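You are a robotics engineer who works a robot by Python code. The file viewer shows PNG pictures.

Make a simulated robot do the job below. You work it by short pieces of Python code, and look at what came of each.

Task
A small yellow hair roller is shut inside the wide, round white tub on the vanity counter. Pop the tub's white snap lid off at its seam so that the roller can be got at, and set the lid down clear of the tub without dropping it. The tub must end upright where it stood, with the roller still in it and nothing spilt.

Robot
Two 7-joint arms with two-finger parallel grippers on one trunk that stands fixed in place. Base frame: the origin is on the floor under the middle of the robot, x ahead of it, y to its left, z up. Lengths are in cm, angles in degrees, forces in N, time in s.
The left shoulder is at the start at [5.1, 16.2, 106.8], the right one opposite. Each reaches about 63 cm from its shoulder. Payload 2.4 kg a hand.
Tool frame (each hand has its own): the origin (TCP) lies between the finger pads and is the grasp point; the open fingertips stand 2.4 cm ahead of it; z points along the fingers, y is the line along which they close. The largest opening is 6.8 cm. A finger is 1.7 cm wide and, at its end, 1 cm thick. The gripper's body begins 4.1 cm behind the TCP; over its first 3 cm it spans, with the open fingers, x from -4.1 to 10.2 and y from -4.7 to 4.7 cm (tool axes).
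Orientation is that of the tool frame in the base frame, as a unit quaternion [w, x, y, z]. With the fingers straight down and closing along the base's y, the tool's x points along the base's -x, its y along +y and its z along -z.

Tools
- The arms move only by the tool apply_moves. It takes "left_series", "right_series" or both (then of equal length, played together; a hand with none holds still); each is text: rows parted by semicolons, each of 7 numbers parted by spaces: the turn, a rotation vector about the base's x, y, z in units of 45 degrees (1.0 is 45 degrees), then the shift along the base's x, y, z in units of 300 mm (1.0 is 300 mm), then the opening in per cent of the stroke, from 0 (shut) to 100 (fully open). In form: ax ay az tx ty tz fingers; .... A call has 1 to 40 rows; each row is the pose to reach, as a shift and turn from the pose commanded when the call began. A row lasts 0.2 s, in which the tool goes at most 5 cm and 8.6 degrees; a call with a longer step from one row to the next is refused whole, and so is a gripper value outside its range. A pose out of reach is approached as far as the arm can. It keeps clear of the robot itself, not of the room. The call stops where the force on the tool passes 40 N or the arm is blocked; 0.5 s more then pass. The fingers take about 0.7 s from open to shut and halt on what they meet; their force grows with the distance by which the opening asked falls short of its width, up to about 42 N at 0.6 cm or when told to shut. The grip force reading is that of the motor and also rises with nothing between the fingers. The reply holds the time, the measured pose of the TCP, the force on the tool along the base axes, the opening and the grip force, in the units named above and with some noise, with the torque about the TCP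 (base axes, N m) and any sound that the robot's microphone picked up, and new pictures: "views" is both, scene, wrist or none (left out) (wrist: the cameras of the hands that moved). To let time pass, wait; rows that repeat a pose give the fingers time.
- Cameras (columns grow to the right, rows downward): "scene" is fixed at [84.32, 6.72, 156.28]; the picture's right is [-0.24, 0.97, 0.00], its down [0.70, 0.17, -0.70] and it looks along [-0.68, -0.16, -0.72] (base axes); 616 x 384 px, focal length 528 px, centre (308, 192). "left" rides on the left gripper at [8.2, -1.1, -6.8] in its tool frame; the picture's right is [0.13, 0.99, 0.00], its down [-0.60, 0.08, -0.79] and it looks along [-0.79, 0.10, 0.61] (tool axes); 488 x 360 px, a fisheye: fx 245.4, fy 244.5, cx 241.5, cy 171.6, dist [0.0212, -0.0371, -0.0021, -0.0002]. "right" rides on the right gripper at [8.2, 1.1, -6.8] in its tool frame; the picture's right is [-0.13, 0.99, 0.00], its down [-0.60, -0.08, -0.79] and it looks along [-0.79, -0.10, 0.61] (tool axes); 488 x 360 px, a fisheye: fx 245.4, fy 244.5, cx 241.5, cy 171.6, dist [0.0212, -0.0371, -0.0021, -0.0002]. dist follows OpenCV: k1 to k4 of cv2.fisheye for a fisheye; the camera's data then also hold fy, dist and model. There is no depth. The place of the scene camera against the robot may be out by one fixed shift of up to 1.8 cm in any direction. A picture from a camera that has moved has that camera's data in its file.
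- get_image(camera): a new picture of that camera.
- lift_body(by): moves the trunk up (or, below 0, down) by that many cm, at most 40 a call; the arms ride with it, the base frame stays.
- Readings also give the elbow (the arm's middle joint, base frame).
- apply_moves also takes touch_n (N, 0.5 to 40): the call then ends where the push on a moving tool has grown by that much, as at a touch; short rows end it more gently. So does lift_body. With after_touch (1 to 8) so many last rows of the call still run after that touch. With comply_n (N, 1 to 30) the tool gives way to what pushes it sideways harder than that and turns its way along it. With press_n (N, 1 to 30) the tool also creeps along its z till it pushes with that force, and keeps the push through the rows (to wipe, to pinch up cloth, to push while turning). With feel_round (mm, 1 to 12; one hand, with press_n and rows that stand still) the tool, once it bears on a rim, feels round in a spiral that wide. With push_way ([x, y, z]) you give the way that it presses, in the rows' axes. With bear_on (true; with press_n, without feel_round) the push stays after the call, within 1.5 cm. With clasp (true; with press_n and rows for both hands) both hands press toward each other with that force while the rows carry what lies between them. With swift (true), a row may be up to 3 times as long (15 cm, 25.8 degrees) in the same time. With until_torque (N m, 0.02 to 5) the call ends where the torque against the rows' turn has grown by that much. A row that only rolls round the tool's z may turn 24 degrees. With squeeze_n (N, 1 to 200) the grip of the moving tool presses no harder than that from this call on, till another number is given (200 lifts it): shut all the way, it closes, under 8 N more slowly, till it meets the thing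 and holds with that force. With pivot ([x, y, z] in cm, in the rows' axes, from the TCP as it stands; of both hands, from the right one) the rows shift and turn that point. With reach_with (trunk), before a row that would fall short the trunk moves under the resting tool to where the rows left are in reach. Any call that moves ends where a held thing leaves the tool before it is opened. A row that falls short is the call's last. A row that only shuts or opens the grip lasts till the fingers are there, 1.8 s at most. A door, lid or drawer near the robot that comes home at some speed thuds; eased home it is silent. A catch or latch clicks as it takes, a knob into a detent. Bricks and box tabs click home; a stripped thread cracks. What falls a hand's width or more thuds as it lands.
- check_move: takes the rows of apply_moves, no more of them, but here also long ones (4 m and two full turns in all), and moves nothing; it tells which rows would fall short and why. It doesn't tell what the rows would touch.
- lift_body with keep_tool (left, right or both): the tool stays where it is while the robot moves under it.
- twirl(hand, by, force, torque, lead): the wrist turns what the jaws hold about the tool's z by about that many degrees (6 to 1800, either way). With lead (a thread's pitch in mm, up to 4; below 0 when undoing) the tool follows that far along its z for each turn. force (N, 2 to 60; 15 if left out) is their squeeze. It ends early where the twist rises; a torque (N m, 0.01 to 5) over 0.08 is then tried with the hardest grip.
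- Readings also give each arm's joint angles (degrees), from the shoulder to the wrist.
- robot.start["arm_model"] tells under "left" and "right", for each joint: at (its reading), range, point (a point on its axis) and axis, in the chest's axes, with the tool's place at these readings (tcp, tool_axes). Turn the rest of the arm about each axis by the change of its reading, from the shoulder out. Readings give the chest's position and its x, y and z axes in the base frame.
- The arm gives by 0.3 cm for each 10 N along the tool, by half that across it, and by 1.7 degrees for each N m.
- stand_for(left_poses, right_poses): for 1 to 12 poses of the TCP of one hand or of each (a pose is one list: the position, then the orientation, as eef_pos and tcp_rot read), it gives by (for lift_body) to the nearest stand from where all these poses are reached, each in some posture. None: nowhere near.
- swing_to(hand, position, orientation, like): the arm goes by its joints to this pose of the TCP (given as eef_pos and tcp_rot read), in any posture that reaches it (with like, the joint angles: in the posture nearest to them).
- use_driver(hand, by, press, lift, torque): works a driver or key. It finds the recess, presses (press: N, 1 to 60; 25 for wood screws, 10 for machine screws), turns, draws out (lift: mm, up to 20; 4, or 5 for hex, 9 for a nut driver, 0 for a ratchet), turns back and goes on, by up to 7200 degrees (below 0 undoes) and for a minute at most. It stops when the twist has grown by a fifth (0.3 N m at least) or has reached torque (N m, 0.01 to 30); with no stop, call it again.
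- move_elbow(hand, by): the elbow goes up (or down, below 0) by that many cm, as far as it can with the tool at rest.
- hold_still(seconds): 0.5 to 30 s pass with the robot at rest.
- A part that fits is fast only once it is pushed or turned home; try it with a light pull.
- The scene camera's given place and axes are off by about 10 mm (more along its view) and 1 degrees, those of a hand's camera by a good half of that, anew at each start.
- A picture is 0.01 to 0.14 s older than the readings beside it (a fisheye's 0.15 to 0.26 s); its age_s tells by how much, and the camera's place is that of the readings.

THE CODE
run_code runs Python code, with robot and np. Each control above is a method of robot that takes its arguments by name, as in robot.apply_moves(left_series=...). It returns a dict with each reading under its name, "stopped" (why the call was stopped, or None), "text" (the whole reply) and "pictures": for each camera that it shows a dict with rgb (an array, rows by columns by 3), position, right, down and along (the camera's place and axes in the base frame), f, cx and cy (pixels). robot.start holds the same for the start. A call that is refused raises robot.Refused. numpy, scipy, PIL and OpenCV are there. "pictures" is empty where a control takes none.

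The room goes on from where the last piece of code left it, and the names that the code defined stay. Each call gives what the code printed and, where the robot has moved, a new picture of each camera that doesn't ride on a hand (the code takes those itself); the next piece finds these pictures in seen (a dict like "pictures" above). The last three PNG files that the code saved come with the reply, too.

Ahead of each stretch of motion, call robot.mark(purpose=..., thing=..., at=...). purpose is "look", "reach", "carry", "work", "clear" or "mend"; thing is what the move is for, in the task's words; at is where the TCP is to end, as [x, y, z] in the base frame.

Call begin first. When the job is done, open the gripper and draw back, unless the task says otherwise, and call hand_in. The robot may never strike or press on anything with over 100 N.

Request:
begin()

```text
The code runs in /workdir/runs/start0.
t: 0.0
left_eef_pos: [32.56, 23.17, 111.17]
left_tcp_rot: [0.0, 0.0, 1.0, 0.0]
left_force: [-0.1, 0.3, 0.6]
left_torque: [0.0, 0.02, 0.01]
left_opening: 6.81
left_finger_force: 0.0
left_joint angles: [-13.8, 131.3, 44.7, 94.9, 130.1, -100.6, 32.4]
left_elbow: [12.77, 33.15, 122.06]
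right_eef_pos: [22.74, -23.5, 108.66]
right_tcp_rot: [0.0, 0.0, 1.0, -0.001]
right_force: [0.0, -0.7, 0.1]
right_torque: [-0.03, -0.03, 0.0]
right_opening: 6.8
right_finger_force: 0.2
right_joint angles: [157.5, 74.0, -105.0, 123.9, 129.6, -115.4, 56.9]
right_elbow: [9.93, -38.62, 114.28]
trunk travel left (down, up): [-28.3, 56.6]
chest position: [3.43, 0.01, 106.96]
chest axes: [[0.9917, 0.0002, -0.1283], [-0.0002, 1.0, 0.0003], [0.1283, -0.0003, 0.9917]]
at 0 s; pictures: scene
```

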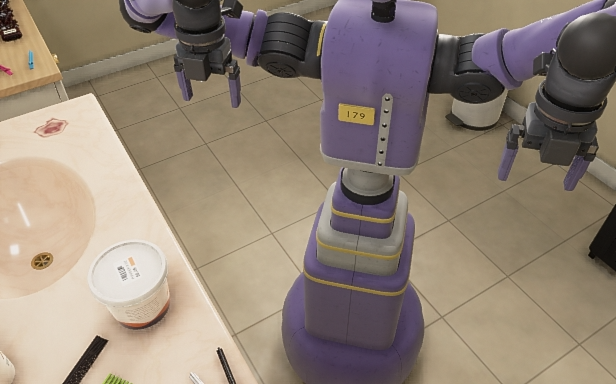

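```python
from PIL import Image
import json
print({k:v for k,v in robot.start.items() if k not in('pictures','text')})
P={}
for c in ['scene','left','right']:
    r=robot.get_image(camera=c)
    p=r['pictures'][c]; P[c]=p
    print(c,{k:v for k,v in p.items() if k!='rgb'})
    im=Image.fromarray(p['rgb']); im=im.resize((im.width*2,im.height*2),Image.LANCZOS); im.save(f'{c}.png')
```

```text
{'stopped': None, 't': 0.0, 'left_eef_pos': [32.56, 23.17, 111.17], 'left_tcp_rot': [0.0, 0.0, 1.0, 0.0], 'left_force': [-0.1, 0.3, 0.6], 'left_torque': [0.0, 0.02, 0.01], 'left_opening': 6.81, 'left_finger_force': 0.0, 'left_joint angles': [-13.8, 131.3, 44.7, 94.9, 130.1, -100.6, 32.4], 'left_elbow': [12.77, 33.15, 122.06], 'right_eef_pos': [22.74, -23.5, 108.66], 'right_tcp_rot': [0.0, 0.0, 1.0, -0.001], 'right_force': [0.0, -0.7, 0.1], 'right_torque': [-0.03, -0.03, 0.0], 'right_opening': 6.8, 'right_finger_force': 0.2, 'right_joint angles': [157.5, 74.0, -105.0, 123.9, 129.6, -115.4, 56.9], 'right_elbow': [9.93, -38.62, 114.28], 'trunk travel left (down, up)': [-28.3, 56.6], 'chest position': [3.43, 0.01, 106.96], 'chest axes': [[0.9917, 0.0002, -0.1283], [-0.0002, 1.0, 0.0003], [0.1283, -0.0003, 0.9917]], 'arm_model': {'left': {'at': [-13.78, 131.29, 44.7, 94.86, 130.12, -100.59, 32.39], 'range': [[-66.0, 170.0], [-23.0, 147.0], [-147.0, 147.0], [2.0, 144.0], [-164.0, 164.0], [-115.0, 115.0], [-172.0, 172.0]], 'point': [[1.59, 10.14, -0.01], [1.59, 16.26, -0.01], [2.7, 21.65, 4.59], [7.43, 33.02, 16.24], [13.66, 31.16, 20.05], [25.65, 23.26, 24.43], [26.38, 23.26, 18.97]], 'axis': [[0.0, -1.0, 0.0003], [0.9721, -0.0001, -0.2345], [-0.1548, -0.7516, -0.6413], [0.5585, 0.4688, -0.6843], [-0.7989, 0.5261, -0.2915], [-0.5306, -0.8447, -0.0702], [-0.1316, 0.0003, 0.9913]], 'slides':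 [False, False, False, False, False, False, False], 'tcp': [27.84, 23.25, 7.97], 'tool_axes': [[-0.9913, -0.0005, -0.1316], [-0.0005, 1.0, -0.0003], [0.1316, -0.0003, -0.9913]]}, 'right': {'at': [157.53, 73.99, -104.98, 123.93, 129.61, -115.43, 56.91], 'range': [[-66.0, 170.0], [-23.0, 147.0], [-147.0, 147.0], [2.0, 144.0], [-164.0, 164.0], [-115.0, 115.0], [-172.0, 172.0]], 'point': [[1.59, -10.08, 0.0], [1.59, -16.19, 0.0], [2.34, -23.09, 1.83], [5.63, -38.48, 8.11], [9.78, -34.83, 13.23], [16.26, -23.46, 20.58], [16.99, -23.46, 15.13]], 'axis': [[0.0, -1.0, 0.0003], [0.9256, -0.0001, -0.3786], [0.1044, -0.9612, 0.2555], [-0.8, 0.0715, 0.5957], [0.432, 0.7576, 0.4892], [0.8308, -0.5454, 0.111], [0.1314, -0.0016, -0.9913]], 'slides': [False, False, False, False, False, False, False], 'tcp': [18.45, -23.48, 4.12], 'tool_axes': [[-0.9913, -0.0006, -0.1314], [-0.0004, 1.0, -0.0017], [0.1314, -0.0016, -0.9913]]}}}
scene {'position': array([ 84.32,   6.72, 156.28]), 'right': array([-0.2357,  0.9718,  0.    ]), 'down': array([ 0.6954,  0.1687, -0.6986]), 'along': array([-0.6789, -0.1647, -0.7155]), 'f': 527.5, 'cx': 308.0, 'cy': 192.0, 'age_s': 0.041}
left {'position': array([ 24.41,  22.1 , 117.96]), 'right': array([-0.1308,  0.9914,  0.0015]), 'down': array([0.6047, 0.0786, 0.7925]), 'along': array([ 0.7857,  0.1045, -0.6097]), 'f': 245.4, 'cx': 241.5, 'cy': 171.6, 'fy': 244.5, 'dist': array([ 0.0212, -0.0371, -0.0021, -0.0002]), 'model': 'fisheye', 'age_s': 0.172}
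right {'position': array([ 14.45, -22.44, 115.41]), 'right': array([ 1.293e-01,  9.916e-01, -4.000e-04]), 'down': array([ 0.6042, -0.0785,  0.7929]), 'along': array([ 0.7863, -0.1027, -0.6093]), 'f': 245.4, 'cx': 241.5, 'cy': 171.6, 'fy': 244.5, 'dist': array([ 0.0212, -0.0371, -0.0021, -0.0002]), 'model': 'fisheye', 'age_s': 0.21}
at 0 s; pictures: scene.png, left.png, right.png
```

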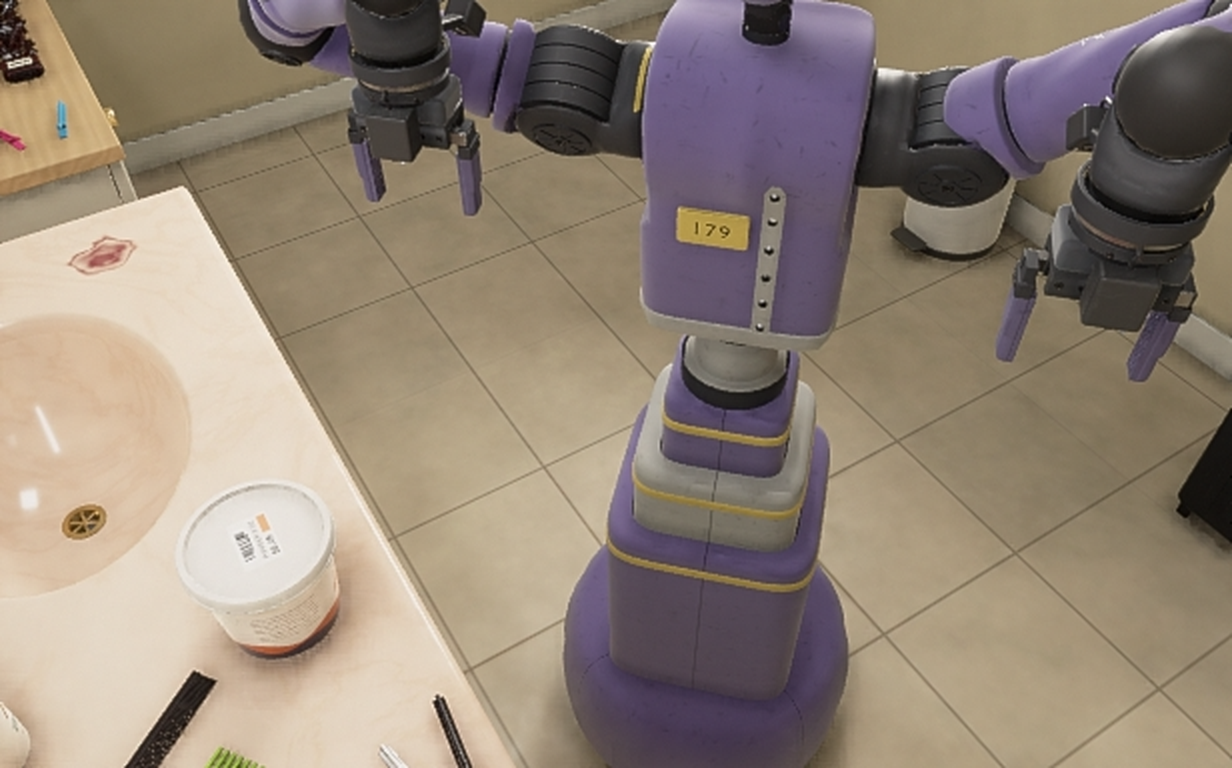

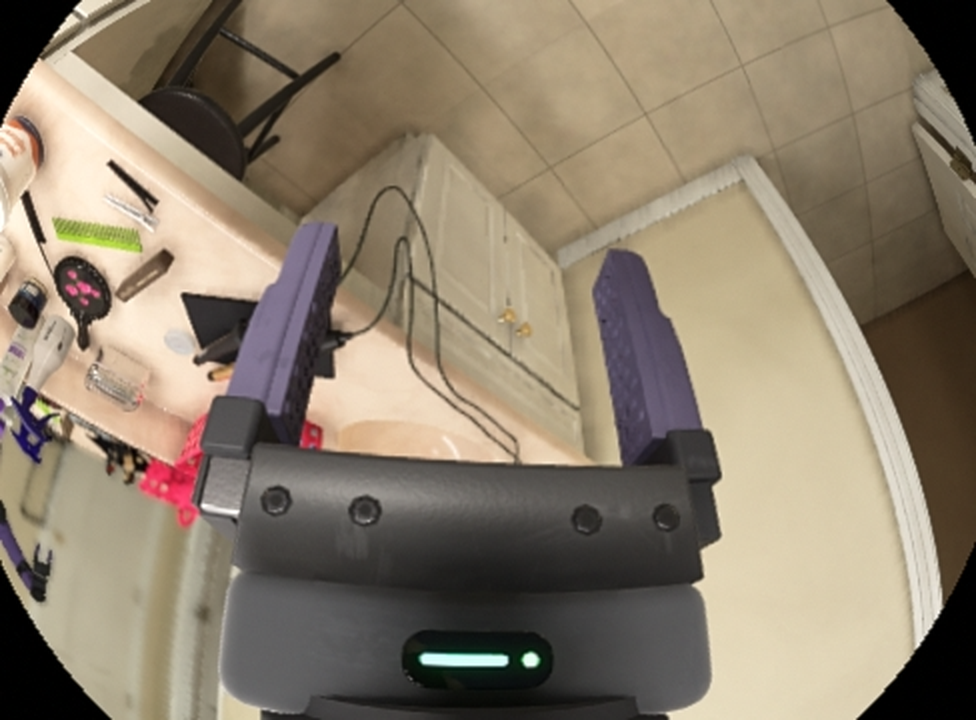

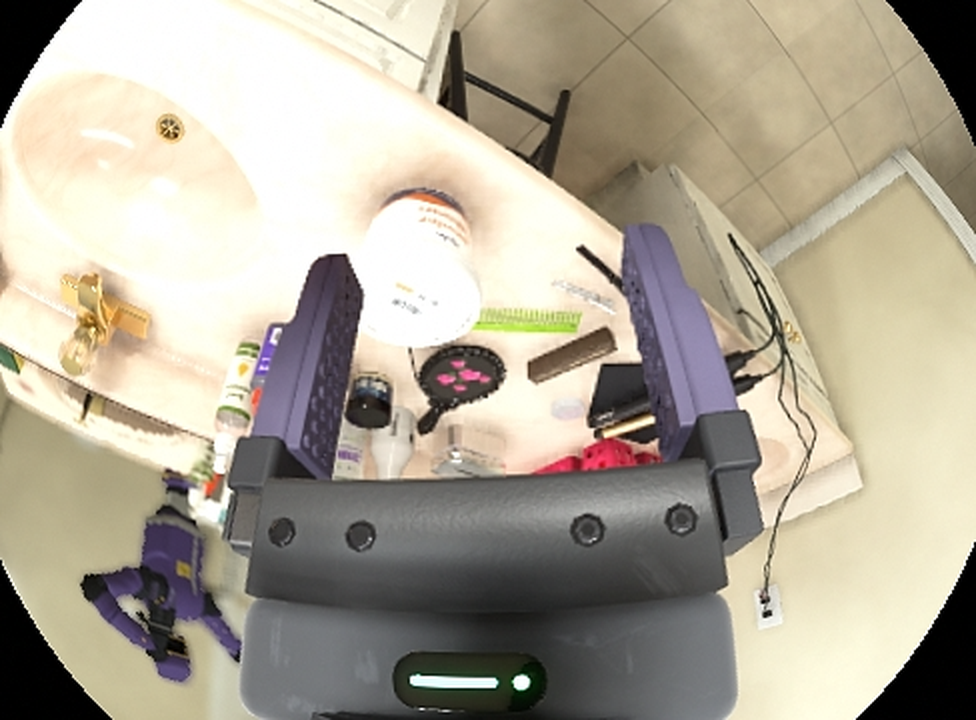

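```python
import cv2
def crop(p,x0,y0,x1,y1,s,name,gamma=1):
    a=p['rgb'][y0:y1,x0:x1].astype(np.float32)/255
    a=(a**gamma*255).astype(np.uint8)
    im=Image.fromarray(a).resize(((x1-x0)*s,(y1-y0)*s),Image.BICUBIC); im.save(name)
def stack(c,n=6):
    L=[robot.get_image(camera=c)['pictures'][c] for i in range(n)]
    p=dict(L[0]); p['rgb']=np.mean([l['rgb'] for l in L],0).astype(np.uint8); return p
for c in P: P[c]=stack(c)
crop(P['scene'],70,225,190,345,8,'a.png',2)
crop(P['right'],160,80,260,190,8,'b.png',3)
crop(P['left'],0,30,100,140,8,'c.png',2)
```

```text
at 0 s; pictures: a.png, b.png, c.png
```

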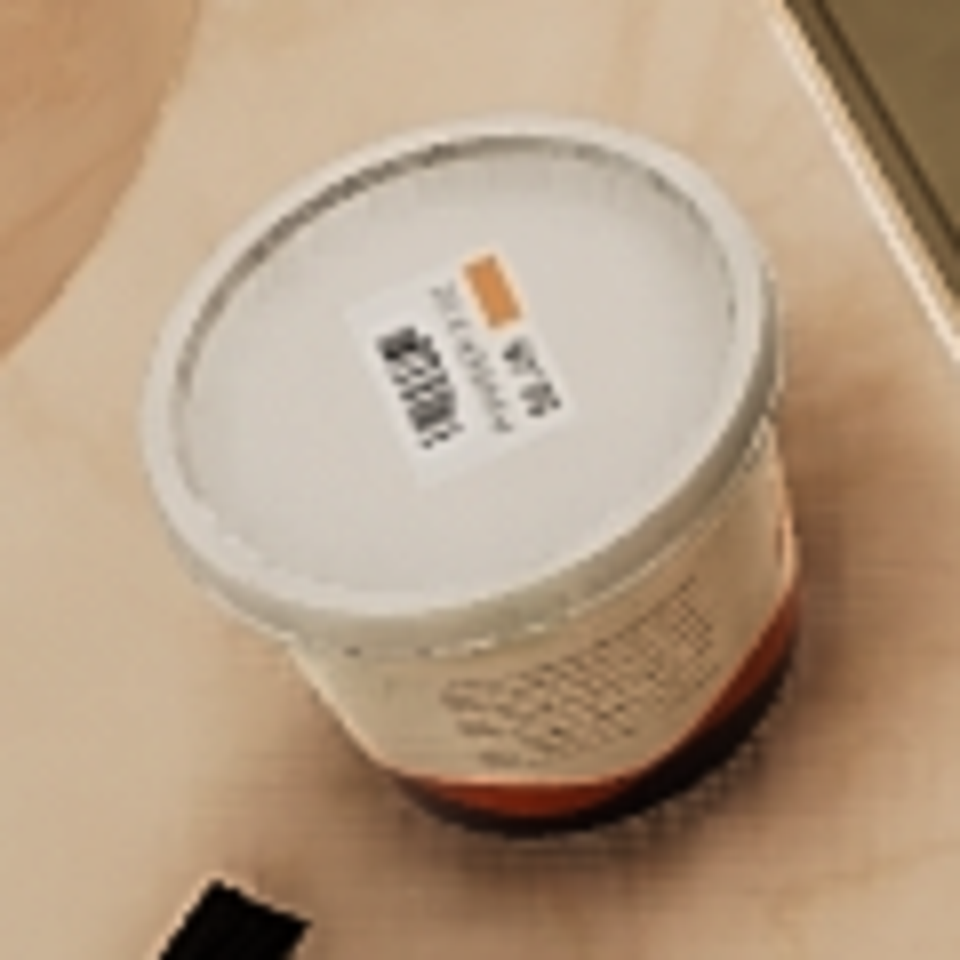

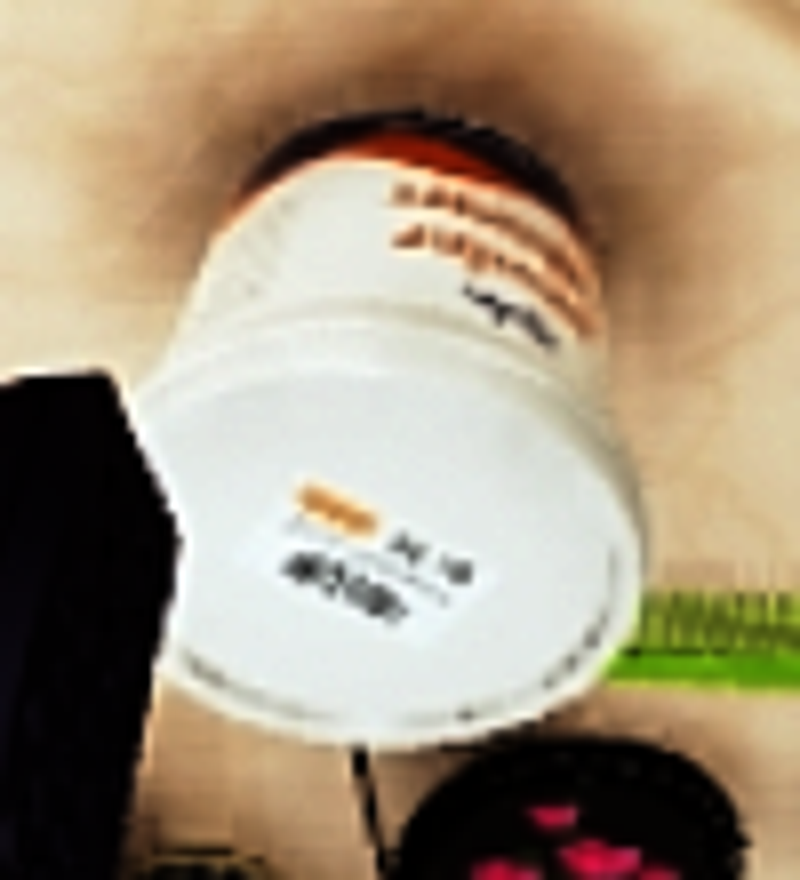

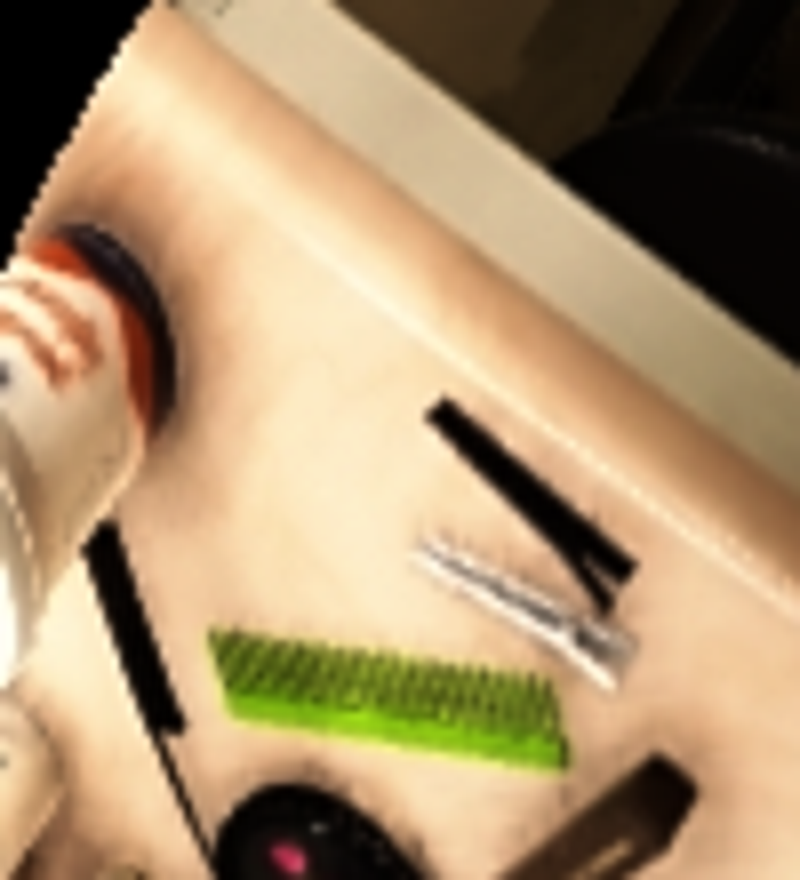

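```python
def ray(p,u,v):
    if p.get('model')=='fisheye':
        K=np.array([[p['f'],0,p['cx']],[0,p['fy'],p['cy']],[0,0,1.]])
        x=(u-p['cx'])/p['f']; y=(v-p['cy'])/p['fy']; td=np.hypot(x,y); k=p['dist']; t=td
        for i in range(30):
            g=t*(1+k[0]*t**2+k[1]*t**4+k[2]*t**6+k[3]*t**8)-td
            dg=1+3*k[0]*t**2+5*k[1]*t**4+7*k[2]*t**6+9*k[3]*t**8
            t-=g/dg
        d=np.array([np.sin(t)*x/max(td,1e-9),np.sin(t)*y/max(td,1e-9),np.cos(t)])
    else:
        d=np.array([(u-p['cx'])/p['f'],(v-p['cy'])/p['f'],1.])
    w=d[0]*np.array(p['right'])+d[1]*np.array(p['down'])+d[2]*np.array(p['along'])
    return np.array(p['position'],float),w/np.linalg.norm(w)
def proj(p,X):
    X=np.atleast_2d(X)-p['position']
    x=X@p['right'];y=X@p['down'];z=X@p['along']
    if p.get('model')=='fisheye':
        r=np.hypot(x,y);t=np.arctan2(r,z);k=p['dist']
        td=t*(1+k[0]*t**2+k[1]*t**4+k[2]*t**6+k[3]*t**8)
        return np.stack([p['cx']+p['f']*td*x/r,p['cy']+p['fy']*td*y/r],1)
    return np.stack([p['cx']+p['f']*x/z,p['cy']+p['f']*y/z],1)
def tri(rays):
    A=np.zeros((3,3));b=np.zeros(3)
    for o,d in rays:
        M=np.eye(3)-np.outer(d,d);A+=M;b+=M@o
    X=np.linalg.solve(A,b)
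    return X,[round(float(np.linalg.norm(np.cross(X-o,d))),2) for o,d in rays]
def onz(p,u,v,z):
    o,d=ray(p,u,v);return o+d*(z-o[2])/d[2]
S=lambda u,v:(70+u/8-.5,225+v/8-.5)
R_=lambda u,v:(160+u/8-.5,80+v/8-.5)
L_=lambda u,v:(0+u/8-.5,30+v/8-.5)
print('orange',tri([ray(P['scene'],*S(493,291)),ray(P['right'],*R_(338,511))]))
print('barcode',tri([ray(P['scene'],*S(417,385)),ray(P['right'],*R_(343,588))]))
print('drain',tri([ray(P['scene'],41.7,260.7),ray(P['right'],84.8,63.7)]))
print('clip end',tri([ray(P['scene'],219,348.5),ray(P['right'],290,123.5),ray(P['left'],*L_(436,408))]))
print('comb corner',tri([ray(P['scene'],109,374.5),ray(P['left'],*L_(210,630))]))
print('silver',tri([ray(P['scene'],192,374),ray(P['left'],*L_(418,545)),ray(P['right'],277,142)]))
for z in [86,88,90,92]:
    pts=np.array([onz(P['scene'],*S(u,v),z) for u,v in [(140,420),(200,270),(350,150),(520,112),(680,160),(765,300),(720,450),(560,575),(380,615),(220,570)]])
    A=np.c_[2*pts[:,:2],np.ones(len(pts))];s=np.linalg.lstsq(A,(pts[:,:2]**2).sum(1),rcond=None)[0]
    print(z,s[:2],np.sqrt(s[2]+s[0]**2+s[1]**2),np.linalg.norm(pts[:,:2]-s[:2],axis=1).round(2))
```

```text
orange (array([ 41.4260781 , -32.55891824,  88.25615774]), [0.2, 0.2])
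barcode (array([ 43.80210312, -33.0457875 ,  88.14804299]), [0.17, 0.17])
drain (array([ 31.14277308, -64.67399315,  64.57301662]), [0.49, 0.49])
clip end (array([ 48.26677659, -16.55477845,  78.00908957]), [0.66, 0.37, 0.87])
comb corner (array([ 56.23837803, -31.26542611,  77.96493602]), [0.74, 0.74])
silver (array([ 53.21280917, -19.26875754,  77.98853074]), [0.56, 0.76, 0.42])
86 [ 41.55627922 -34.10073492] 6.23254861303859 [6.2  6.18 6.33 6.3  6.11 6.18 6.31 6.26 6.23 6.21]
88 [ 42.773232   -32.93907485] 6.055185248979536 [6.02 6.01 6.15 6.12 5.94 6.   6.13 6.08 6.06 6.03]
90 [ 43.99018478 -31.77741477] 5.877821884920357 [5.85 5.83 5.97 5.94 5.76 5.82 5.95 5.91 5.88 5.85]
92 [ 45.20713757 -30.6157547 ] 5.7004585208612015 [5.67 5.66 5.79 5.76 5.59 5.65 5.77 5.73 5.7  5.68]
at 0 s; pictures: none, as the robot has not moved
```

```python
from scipy.spatial.transform import Rotation as Rot
from PIL import ImageDraw
def ortho(p,z,xr=(10,80),yr=(-75,5),s=10):
    xs=np.arange(xr[1],xr[0],-1/s); ys=np.arange(yr[1],yr[0],-1/s)
    X,Y=np.meshgrid(xs,ys,indexing='ij')
    uv=proj(p,np.c_[X.ravel(),Y.ravel(),np.full(X.size,z)]).astype(np.float32)
    im=cv2.remap(p['rgb'],uv[:,0].reshape(X.shape),uv[:,1].reshape(X.shape),cv2.INTER_CUBIC)
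    im=Image.fromarray(im);d=ImageDraw.Draw(im)
    for x in range(xr[0],xr[1],10):
        d.line([(0,(xr[1]-x)*s),(im.width,(xr[1]-x)*s)],fill=(0,120,255));d.text((2,(xr[1]-x)*s-12),f'x{x}',fill=(255,0,0))
    for y in range(int(np.ceil(yr[0]/10)*10),yr[1],10):
        d.line([((yr[1]-y)*s,0),((yr[1]-y)*s,im.height)],fill=(0,120,255));d.text(((yr[1]-y)*s+2,2),f'y{y}',fill=(255,0,0))
    return im
ortho(P['scene'],78).save('a.png');ortho(P['right'],78).save('b.png')
def quat(M):
    q=Rot.from_matrix(M).as_quat();return [float(q[3]),float(q[0]),float(q[1]),float(q[2])]
def mat(q): return Rot.from_quat([q[1],q[2],q[3],q[0]]).as_matrix()
def frame(az,pitch,roll):
    # z at azimuth az, pitched down by pitch; roll 0: tool x (camera) up
    a,p=np.radians(az),np.radians(pitch)
    z=np.array([np.cos(a)*np.cos(p),np.sin(a)*np.cos(p),-np.sin(p)])
    x=np.array([np.cos(a)*np.sin(p),np.sin(a)*np.sin(p),np.cos(p)])
    y=np.cross(z,x)
    return np.c_[x,y,z]@Rot.from_euler('z',roll,degrees=True).as_matrix()
C=np.array([43.,-32.8])
for az in [-50,-65]:
  for pit in [0,20,45]:
    for rr,zz in [(7,84),(4,84),(0,91)]:
        pos=[C[0]-rr*np.cos(np.radians(az)),C[1]-rr*np.sin(np.radians(az)),zz]
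        r=robot.stand_for(left_poses=[[float(v) for v in pos]+quat(frame(az,pit,0))])
        print(az,pit,rr,zz,r['text'][:200])
```

```text
-50 0 7 84 by: -10.0
-50 0 4 84 by: -10.0
-50 0 0 91 by: None
-50 20 7 84 by: -10.0
-50 20 4 84 by: None
-50 20 0 91 by: None
-50 45 7 84 by: None
-50 45 4 84 by: None
-50 45 0 91 by: None
-65 0 7 84 by: -20.0
-65 0 4 84 by: -20.0
-65 0 0 91 by: None
-65 20 7 84 by: -20.0
-65 20 4 84 by: -20.0
-65 20 0 91 by: None
-65 45 7 84 by: -20.0
-65 45 4 84 by: None
-65 45 0 91 by: None
at 0 s; pictures: scene, a.png, b.png
```

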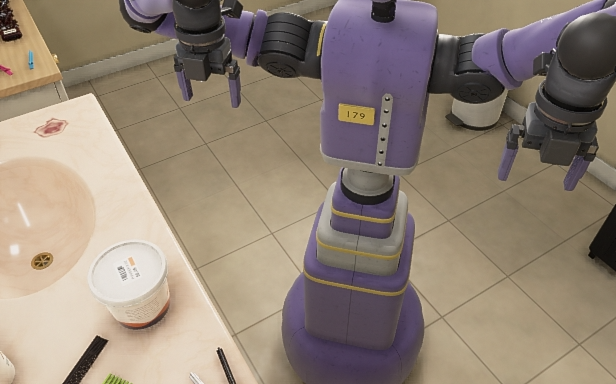

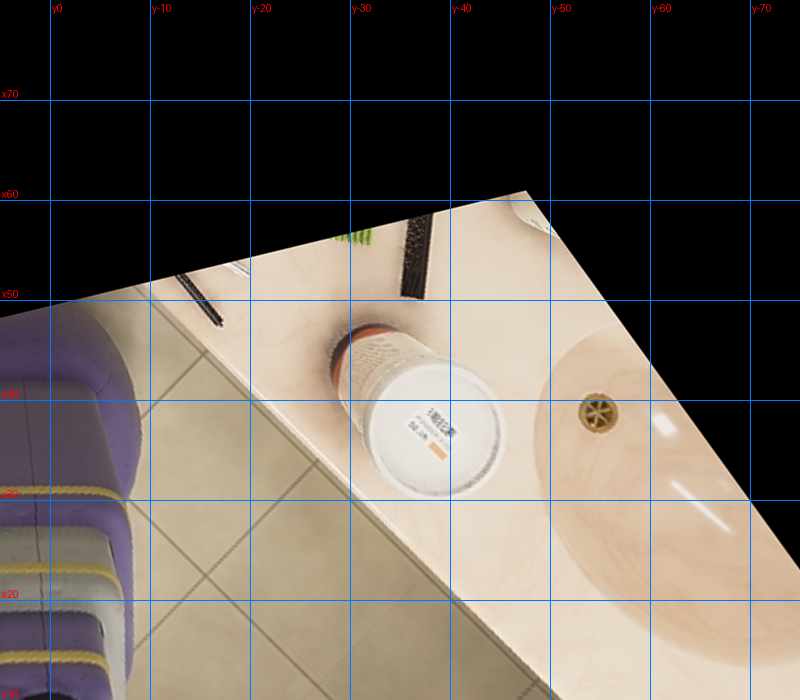

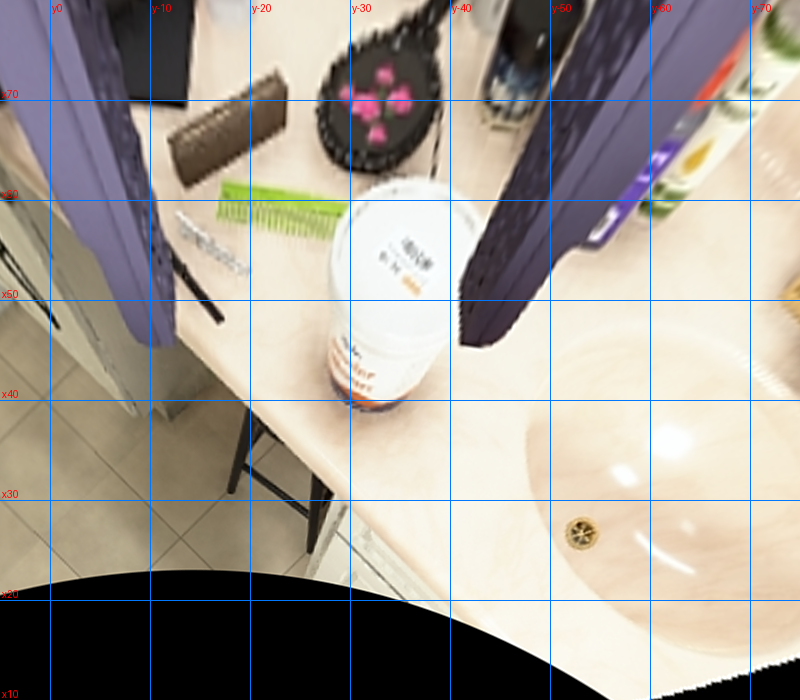

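```python
def circ(pts):
    A=np.c_[2*pts[:,:2],np.ones(len(pts))];s=np.linalg.lstsq(A,(pts[:,:2]**2).sum(1),rcond=None)[0]
    return s[:2],np.sqrt(s[2]+s[0]**2+s[1]**2)
pts=np.array([onz(P['scene'],*S(u,v),78) for u,v in [(420,810),(470,830),(540,838),(620,825),(700,785),(760,725),(790,670)]])
print(circ(pts),np.linalg.norm(pts[:,:2]-C,axis=1))
pts=np.array([onz(P['right'],*R_(u,v),78) for u,v in [(250,175),(310,130),(400,112),(480,125),(550,175),(575,210)]])
print(circ(pts),np.linalg.norm(pts[:,:2]-C,axis=1))
def pose(az,pit,roll,rr,zz):
    return [float(v) for v in [C[0]-rr*np.cos(np.radians(az)),C[1]-rr*np.sin(np.radians(az)),zz]]+quat(frame(az,pit,roll))
for az in [-45,-55,-65,-75,-85]:
  for pit,rr,zz in [(0,6,83),(15,5.5,81.5),(28,5,80.5),(40,4.8,81),(30,4,90)]:
        r=robot.stand_for(left_poses=[pose(az,pit,0,rr,zz)])
        print('L',az,pit,rr,zz,r['text'][:200])
for az in [-20,0,20,40,60]:
  for roll in [90,-90]:
        r=robot.stand_for(left_poses=[pose(-55,28,0,5,80.5)],right_poses=[pose(az,0,roll,8,88),pose(az,0,roll,13,88)])
        print('R',az,roll,frame(az,0,roll)[:,0].round(2),r['text'][:200])
```

```text
(array([ 43.09805731, -32.55224828]), np.float64(4.645704230583387)) [4.69630114 4.7143267  4.78248395 4.88339586 4.93505562 4.9027383
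 4.87415015]
(array([ 43.0871246 , -32.27724008]), np.float64(4.372410646287582)) [3.97140555 4.12745082 4.38940286 4.67520851 4.78501384 4.87082348]
L -45 0 6 83 by: -10.0
L -45 15 5.5 81.5 by: -10.0
L -45 28 5 80.5 by: None
L -45 40 4.8 81 by: None
L -45 30 4 90 by: None
L -55 0 6 83 by: -20.0
L -55 15 5.5 81.5 by: -20.0
L -55 28 5 80.5 by: -20.0
L -55 40 4.8 81 by: None
L -55 30 4 90 by: None
L -65 0 6 83 by: -20.0
L -65 15 5.5 81.5 by: -20.0
L -65 28 5 80.5 by: -20.0
L -65 40 4.8 81 by: -20.0
L -65 30 4 90 by: -10.0
L -75 0 6 83 by: -20.0
L -75 15 5.5 81.5 by: -20.0
L -75 28 5 80.5 by: -20.0
L -75 40 4.8 81 by: -20.0
L -75 30 4 90 by: None
L -85 0 6 83 by: -20.0
L -85 15 5.5 81.5 by: -20.0
L -85 28 5 80.5 by: -20.0
L -85 40 4.8 81 by: None
L -85 30 4 90 by: None
R -20 90 [-0.34 -0.94  0.  ] by: None
R -20 -90 [0.34 0.94 0.  ] by: None
R 0 90 [ 0. -1.  0.] by: -10.0
R 0 -90 [0. 1. 0.] by: -10.0
R 20 90 [ 0.34 -0.94  0.  ] by: -20.0
R 20 -90 [-0.34  0.94  0.  ] by: -20.0
R 40 90 [ 0.64 -0.77  0.  ] by: -20.0
R 40 -90 [-0.64  0.77  0.  ] by: -20.0
R 60 90 [ 0.87 -0.5   0.  ] by: None
R 60 -90 [-0.87  0.5   0.  ] by: None
at 0 s; pictures: scene
```

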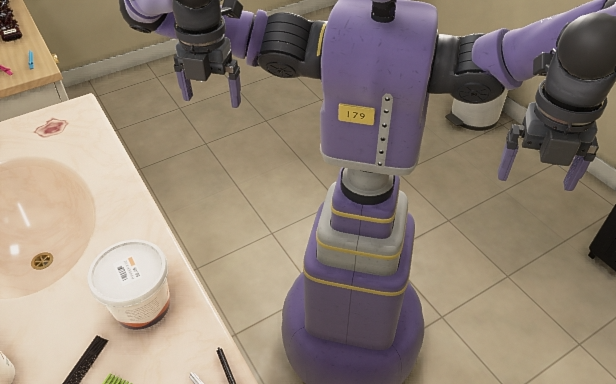

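```python
robot.mark(purpose="reach",thing="white tub",at=[22.7,-23.5,88.7])
r=robot.lift_body(by=-20);print(r['text']);last=r
P1={c:stack(c,4) for c in ['left','right']}
for c in P1:
    Image.fromarray(P1[c]['rgb']).resize((976,720),Image.LANCZOS).save(c+'.png')
```

```text
t: 3.0
left_eef_pos: [32.59, 23.14, 91.33]
left_tcp_rot: [0.0, 0.0, 1.0, 0.001]
left_force: [0.3, -0.4, -0.3]
left_torque: [0.0, 0.05, 0.01]
left_opening: 6.81
left_finger_force: 0.0
left_joint angles: [10.0, 129.6, 35.0, 105.2, 134.9, -99.2, 34.3]
left_elbow: [13.25, 33.52, 102.76]
right_eef_pos: [25.48, -23.52, 86.74]
right_tcp_rot: [-0.055, 0.0, 0.998, 0.0]
right_force: [0.6, 0.6, -0.4]
right_torque: [-0.02, 0.0, 0.0]
right_opening: 6.8
right_finger_force: 0.1
right_joint angles: [168.7, 75.6, -110.2, 126.7, 132.6, -115.6, 58.2]
right_elbow: [13.73, -38.86, 93.51]
trunk travel left (down, up): [-8.3, 76.6]
chest position: [7.7, -0.03, 87.06]
chest axes: [[0.9553, 0.0001, -0.2955], [0.0, 1.0, 0.0003], [0.2955, -0.0003, 0.9553]]
the right hand was carried 2.6 cm aside
at 3 s; pictures: scene, left.png, right.png
```

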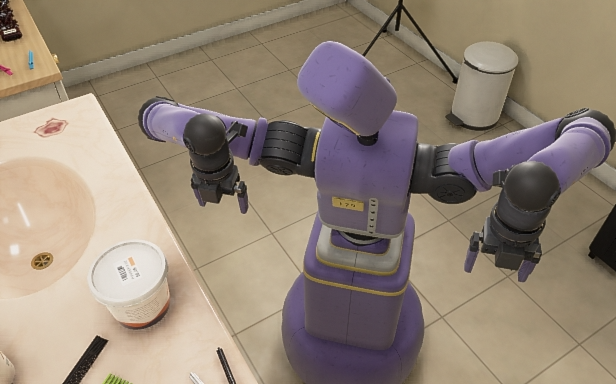

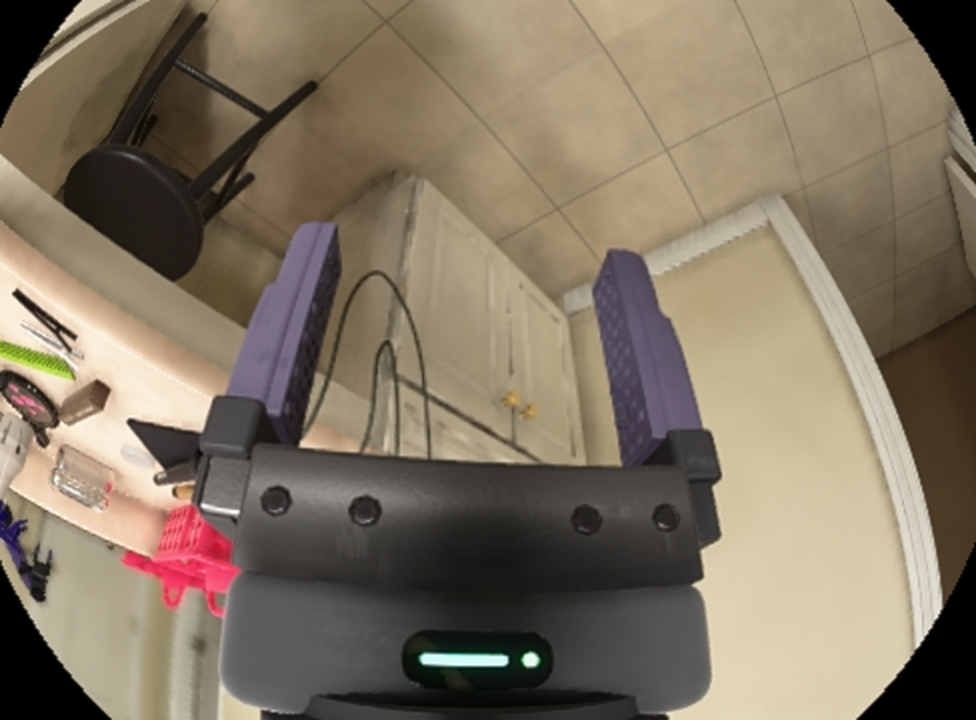

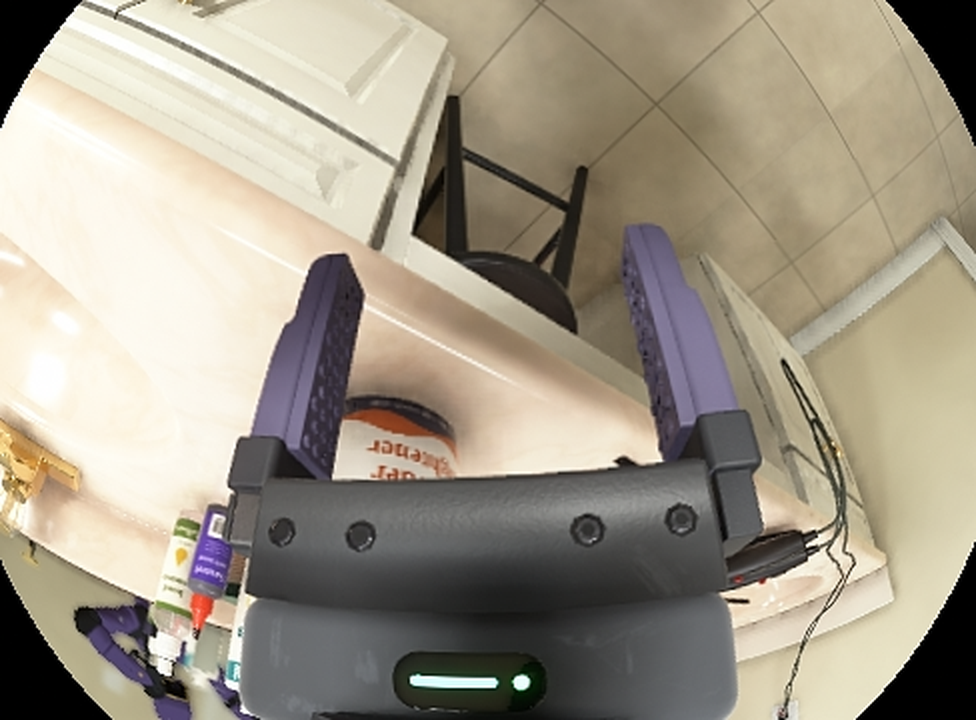

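```python
from scipy.optimize import least_squares
from scipy.spatial.transform import Slerp
AM=robot.start['arm_model']
def fk(h,q,st=None):
    st=st or last;m=AM[h];Rr=np.eye(3);t=np.zeros(3);pts=[]
    for i in range(7):
        p=np.array(m['point'][i]);a=np.array(m['axis'][i])
        pts.append(Rr@p+t)
        Q=Rot.from_rotvec(a*np.radians(q[i]-m['at'][i])).as_matrix()
        t=t+Rr@(p-Q@p);Rr=Rr@Q
    Cx=np.array(st['chest axes']).T;c=np.array(st['chest position'])
    return Cx@(Rr@np.array(m['tcp'])+t)+c,Cx@Rr@np.array(m['tool_axes']).T,np.array([Cx@p+c for p in pts])
def ik(h,pos,M,q0,w=0.003):
    rg=np.array(AM[h]['range']);q0=np.clip(q0,rg[:,0]+.1,rg[:,1]-.1)
    def f(q):
        p,Rr,_=fk(h,q);return np.r_[p-pos,Rot.from_matrix(Rr@M.T).as_rotvec()*30,w*(q-q0)]
    s=least_squares(f,q0,bounds=(rg[:,0],rg[:,1]),max_nfev=40);return s.x,np.linalg.norm(s.fun[:6])
for h in['left','right']:print(fk(h,last[h+'_joint angles'])[0],last[h+'_eef_pos'])
CMD={h:[np.array(last[h+'_eef_pos']),mat(last[h+'_tcp_rot']),100.] for h in['left','right']}
def seg(a,b,n=None,ds=3.5,da=7.5):
    ang=np.degrees(np.linalg.norm(Rot.from_matrix(b[1]@a[1].T).as_rotvec()))
    n=n or max(1,int(np.ceil(max(np.linalg.norm(b[0]-a[0])/ds,ang/da))))
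    sl=Slerp([0,1],Rot.from_matrix([a[1],b[1]]))
    return [[a[0]+(b[0]-a[0])*k/n,sl(k/n).as_matrix(),a[2]+(b[2]-a[2])*k/n] for k in range(1,n+1)]
def rows(h,path):
    a=CMD[h]
    return '; '.join(' '.join('%.5f'%v for v in np.r_[np.degrees(Rot.from_matrix(w[1]@a[1].T).as_rotvec())/45,(w[0]-a[0])/30,w[2]]) for w in path)
def W(az,pit,roll,rr,zz,g=100):
    return [np.array(pose(az,pit,roll,rr,zz)[:3]),frame(az,pit,roll),g]
def sim(h,path):
    q=np.array(last[h+'_joint angles'])
    for w in path:
        q,e=ik(h,w[0],w[1],q);p,Rr,pts=fk(h,q)
        print(q.round(0),round(e,2),'el',pts[3].round(0),'wr',pts[5].round(0),'cam',(w[0]+w[1]@[10.2,0,-6.8]).round(0))
pR=seg(CMD['right'],W(15,0,90,13,88));sim('right',pR)
print(robot.check_move(right_series=rows('right',pR))['text'])
pL=seg(CMD['left'],W(-65,15,0,13,84));sim('left',pL)
print(robot.check_move(left_series=rows('left',pL))['text'])
```

```text
[32.21124786 23.18365038 91.40405046] [32.59, 23.14, 91.33]
[ 25.05303683 -23.51862481  86.83029662] [25.48, -23.52, 86.74]
[ 170.   75. -111.  128.  128. -115.   53.] 0.34 el [ 14. -39.  94.] wr [ 26. -23. 103.] cam [ 16. -25.  94.]
[ 170.   76. -109.  131.  123. -115.   48.] 0.69 el [ 14. -39.  93.] wr [ 25. -23. 103.] cam [ 16. -26.  93.]
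[ 170.   78. -107.  134.  118. -115.   43.] 0.97 el [ 13. -39.  93.] wr [ 24. -22. 103.] cam [ 15. -27.  92.]
[ 170.   80. -105.  137.  113. -115.   38.] 1.14 el [ 13. -39.  92.] wr [ 23. -22. 102.] cam [ 15. -28.  92.]
[ 170.   83. -103.  140.  108. -115.   32.] 1.16 el [ 12. -40.  91.] wr [ 22. -23. 102.] cam [ 16. -30.  91.]
[ 170.   87. -101.  143.  103. -115.   24.] 0.96 el [ 11. -40.  90.] wr [ 20. -23. 101.] cam [ 16. -31.  90.]
[ 145.   92.  -72.  144.  100. -115.   14.] 0.42 el [ 10. -40.  88.] wr [ 19. -24. 101.] cam [ 16. -33.  90.]
[ 145.   97.  -72.  144.   95. -111.    4.] 1.21 el [  9. -40.  87.] wr [ 18. -26. 101.] cam [ 17. -34.  89.]
[ 146.  102.  -72.  144.   92. -105.   -7.] 1.85 el [  7. -40.  86.] wr [ 17. -27. 100.] cam [ 17. -36.  89.]
[147. 108. -73. 144.  89. -98. -18.] 2.27 el [  5. -40.  84.] wr [ 17. -29.  99.] cam [ 18. -37.  88.]
[148. 115. -75. 144.  87. -90. -29.] 2.43 el [  3. -39.  82.] wr [ 16. -30.  98.] cam [ 19. -39.  88.]
[149. 121. -79. 144.  86. -82. -40.] 2.26 el [  1. -38.  80.] wr [ 15. -32.  97.] cam [ 20. -40.  87.]
[151. 128. -82. 144.  86. -74. -51.] 1.76 el [  0. -37.  78.] wr [ 14. -33.  95.] cam [ 21. -42.  87.]
[154. 133. -86. 144.  87. -67. -62.] 0.93 el [ -1. -35.  76.] wr [ 14. -34.  93.] cam [ 22. -43.  87.]
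[157. 137. -90. 143.  89. -62. -73.] 0.0 el [ -1. -34.  74.] wr [ 13. -35.  91.] cam [ 23. -44.  87.]
[160. 140. -94. 139.  94. -59. -87.] 0.0 el [ -0. -34.  73.] wr [ 14. -37.  90.] cam [ 24. -46.  87.]
[ 165.  141.  -97.  134.  101.  -59. -101.] 0.0 el [  0. -33.  72.] wr [ 14. -38.  89.] cam [ 25. -47.  88.]
[ 170.  141. -101.  128.  107.  -60. -114.] 0.0 el [  2. -33.  71.] wr [ 14. -40.  88.] cam [ 27. -48.  88.]
right hand would fall short: row 1, 2, 3, 4, 5, 6, 7, 8, 9, 10, 11, 12, 13, 14, 15, 16, 17, 18 (row 1: joint 1, 6 at its end (1 is at the shoulder); short by 0.5 cm and 4.0 degrees; another posture of the arm reaches the last pose; with reach_with the robot looks for a place from which the rows are in reach)
[  6. 133.  36. 104. 141. -96.  40.] 0.0 el [ 15.  33. 103.] wr [ 34.  22. 107.] cam [23. 20. 98.]
[  4. 136.  36. 103. 146. -92.  46.] 0.0 el [ 15.  32. 104.] wr [ 34.  21. 107.] cam [24. 17. 98.]
[  1. 138.  37. 103. 151. -88.  52.] 0.0 el [ 16.  31. 104.] wr [ 35.  20. 106.] cam [24. 15. 98.]
[ -1. 140.  38. 104. 156. -83.  57.] 0.0 el [ 17.  30. 104.] wr [ 36.  18. 105.] cam [25. 12. 98.]
[ -3. 142.  38. 104. 161. -77.  62.] 0.0 el [ 18.  30. 104.] wr [ 36.  17. 104.] cam [26.  9. 98.]
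[ -6. 142.  41. 106. 164. -72.  68.] 0.0 el [ 19.  29. 104.] wr [ 36.  16. 103.] cam [27.  7. 99.]
[-11. 142.  46. 107. 164. -66.  77.] 0.0 el [ 20.  30. 103.] wr [ 37.  15. 102.] cam [28.  5. 99.]
[-15. 142.  50. 109. 164. -59.  84.] 0.0 el [ 21.  29. 103.] wr [ 37.  14. 101.] cam [29.  2. 99.]
[-19. 142.  54. 110. 164. -52.  91.] 0.0 el [ 22.  29. 102.] wr [ 36.  12. 100.] cam [29. -0. 98.]
[-22. 144.  57. 112. 164. -43.  97.] 0.0 el [ 23.  29. 102.] wr [36. 11. 99.] cam [30. -2. 98.]
[-25. 146.  58. 114. 164. -34. 103.] 0.0 el [ 24.  28. 101.] wr [36.  9. 97.] cam [31. -4. 98.]
[-33. 147.  66. 115. 151. -27. 120.] 0.0 el [ 26.  27. 100.] wr [35.  7. 96.] cam [32. -6. 98.]
[-54. 147.  88. 116. 110. -32. 158.] 0.09 el [30. 27. 94.] wr [35.  5. 95.] cam [33. -8. 98.]
[-57. 147.  88. 118.  99. -27. 172.] 1.92 el [30. 27. 93.] wr [34.  5. 93.] cam [ 33. -10.  97.]
[-56. 147.  84. 117. 102. -19. 172.] 4.71 el [30. 27. 93.] wr [35.  6. 92.] cam [ 34. -12.  97.]
[-56. 147.  81. 115. 104. -13. 172.] 7.69 el [30. 27. 92.] wr [36.  6. 91.] cam [ 35. -14.  97.]
[-57. 147.  78. 114. 107.  -8. 172.] 10.7 el [30. 27. 92.] wr [37.  6. 90.] cam [ 35. -16.  96.]
[-58. 147.  76. 114. 111.  -2. 172.] 13.72 el [30. 27. 92.] wr [37.  6. 88.] cam [ 36. -17.  96.]
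left hand would fall short: row 14, 15, 16, 17, 18 (row 14: joint 2 at its end (1 is at the shoulder); short by 2.6 cm and 7.0 degrees; another posture of the arm reaches the last pose; with reach_with the robot looks for a place from which the rows are in reach)
at 3 s; pictures: scene
```

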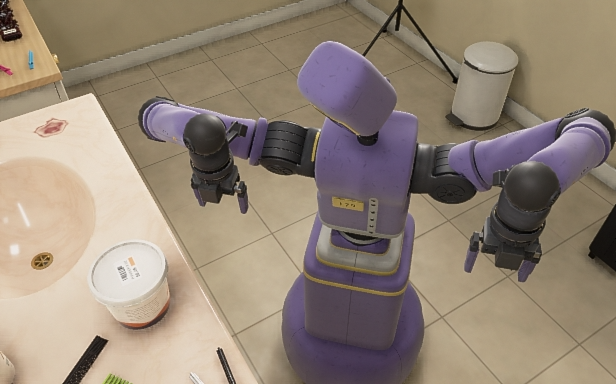

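```python
rng=np.random.default_rng(0)
def sols(h,w,n=40):
    rg=np.array(AM[h]['range']);out=[]
    for i in range(n):
        q,e=ik(h,w[0],w[1],rng.uniform(rg[:,0],rg[:,1]),0.0005)
        if e<0.2: out.append((np.minimum(q-rg[:,0],rg[:,1]-q).min(),q))
    out.sort(key=lambda a:-a[0]);return out
for h,w,nm in [('right',W(15,0,90,13,88),'R90 pre'),('right',W(10,0,90,8,88),'R90'),('right',W(10,0,-90,8,88),'R-90'),('left',W(-65,15,0,5.5,82),'L'),('left',W(-65,15,0,13,84),'Lpre'),('left',W(-65,0,-90,8,84),'L-90')]:
    print(nm)
    for m,q in sols(h,w)[:8]:print('  ',round(m),q.round(0),'el',fk(h,q)[2][3].round(0))
```

```text
R90 pre
   16 [-29.  41.  83. 128. -62.  46.  59.] el [ -2. -34.  75.]
   16 [-29.  41.  83. 128. -62.  46.  59.] el [ -2. -34.  75.]
   16 [  0.  37.  78. 128. -78.  69.  68.] el [  5. -33.  70.]
   16 [ 16.  34.  76. 128. -84.  83.  71.] el [  9. -32.  68.]
   16 [ 32.  30.  76. 128. -90.  98.  71.] el [ 15. -31.  68.]
   16 [  11.   35.   77.  128.   98.  -78. -110.] el [  8. -32.  68.]
   16 [   6.   36.   77.  128.  100.  -74. -111.] el [  6. -32.  69.]
   15 [-51.  42.  88. 128. -41.  32.  41.] el [ -6. -34.  81.]
R90
   10 [106. 128. -86. 134. -28.   5.  31.] el [ -3. -37.  87.]
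   10 [ 98. 128. -82. 134.  38.   6. -33.] el [ -3. -37.  89.]
   10 [ 96. 129. -81. 134.  47.   6. -42.] el [ -3. -37.  89.]
   10 [ 96. 129. -81. 134.  49.   7. -44.] el [ -3. -36.  90.]
   10 [112. 128. -88. 134. -55.   7.  57.] el [ -3. -37.  86.]
   10 [115. 128. -90. 134. -62.   9.  64.] el [ -3. -37.  85.]
   10 [118. 128. -91. 134. -67.  11.  68.] el [ -3. -37.  84.]
   10 [ 84. 130. -76. 134.  74.  14. -66.] el [ -3. -36.  92.]
R-90
   10 [ 105.  128.  -85.  134.  -21.    5. -156.] el [ -3. -37.  87.]
   10 [ 98. 128. -82. 134.  38.   6. 147.] el [ -3. -37.  89.]
   10 [ 91. 129. -79. 134.  63.   9. 123.] el [ -3. -36.  91.]
   10 [ 75. 132. -72. 134.  81.  21. 109.] el [ -2. -36.  95.]
   10 [ 66. 134. -69. 134.  85.  28. 107.] el [ -1. -35.  97.]
   10 [ 137.  129. -100.  134.  -83.   23. -101.] el [ -2. -36.  80.]
   10 [ 146.  130. -104.  134.  -86.   29.  -99.] el [ -1. -36.  78.]
   10 [ -55.   52.   85.  134.  -76.   15. -105.] el [ -3. -37.  82.]
L
   11 [ 103.  -12.  -87.   81.   31.  -32. -122.] el [32.  9. 85.]
   11 [ 103.  -12.  -86.   81.   31.  -33. -123.] el [32.  9. 85.]
   11 [ 101.  -12.  -85.   81. -149.   34.   54.] el [32.  9. 84.]
   11 [ 112.  -12.  -96.   81. -153.   28.   74.] el [32.  9. 88.]
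   10 [ 119.  -13. -103.   81.   22.  -25.  -91.] el [32.  8. 91.]
   10 [ 119.  -13. -103.   81.   21.  -25.  -91.] el [32.  8. 91.]
   10 [ 120.  -13. -105.   81.   20.  -24.  -87.] el [31.  8. 91.]
   9 [ 121.  -14. -105.   81.   19.  -24.  -85.] el [31.  8. 92.]
Lpre
   28 [ 116.    5.  -94.  108.   25.  -38. -100.] el [33. 16. 90.]
   28 [ 107.    5.  -86.  108.   29.  -43. -114.] el [33. 16. 87.]
   15 [  87.   -0.  -68.  108. -149.   54.   41.] el [32. 14. 79.]
   15 [  91.    2.  -72.  108. -149.   51.   46.] el [33. 14. 81.]
   15 [  95.    3.  -76.  108. -149.   49.   51.] el [33. 15. 82.]
   15 [  80.   -3.  -63.  108. -149.   58.   33.] el [31. 13. 77.]
   14 [  75.   -6.  -58.  108. -150.   61.   26.] el [30. 12. 75.]
   6 [ 121.    4.  -98.  108. -158.   36.   88.] el [33. 15. 92.]
L-90
   18 [102.  -5. -91.  93.  -6. -32.   1.] el [33. 12. 84.]
   18 [ 97.  -5. -86.  93.  -2. -32.  -9.] el [33. 12. 83.]
   18 [ 96.  -5. -86.  93.  -2. -32. -11.] el [32. 12. 82.]
   18 [ 93.  -5. -82.  93.   1. -32. -18.] el [32. 12. 81.]
   18 [ 111.   -5. -100.   93.  -12.  -34.   19.] el [33. 11. 88.]
   15 [ 122.   -8. -110.   93.  -18.  -37.   40.] el [32. 10. 92.]
   12 [ 73. -11. -63.  93.  15. -35. -59.] el [29.  9. 75.]
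   4 [ 60. -19. -52.  93.  21. -40. -82.] el [25.  7. 72.]
at 3 s; pictures: none, as the robot has not moved
```

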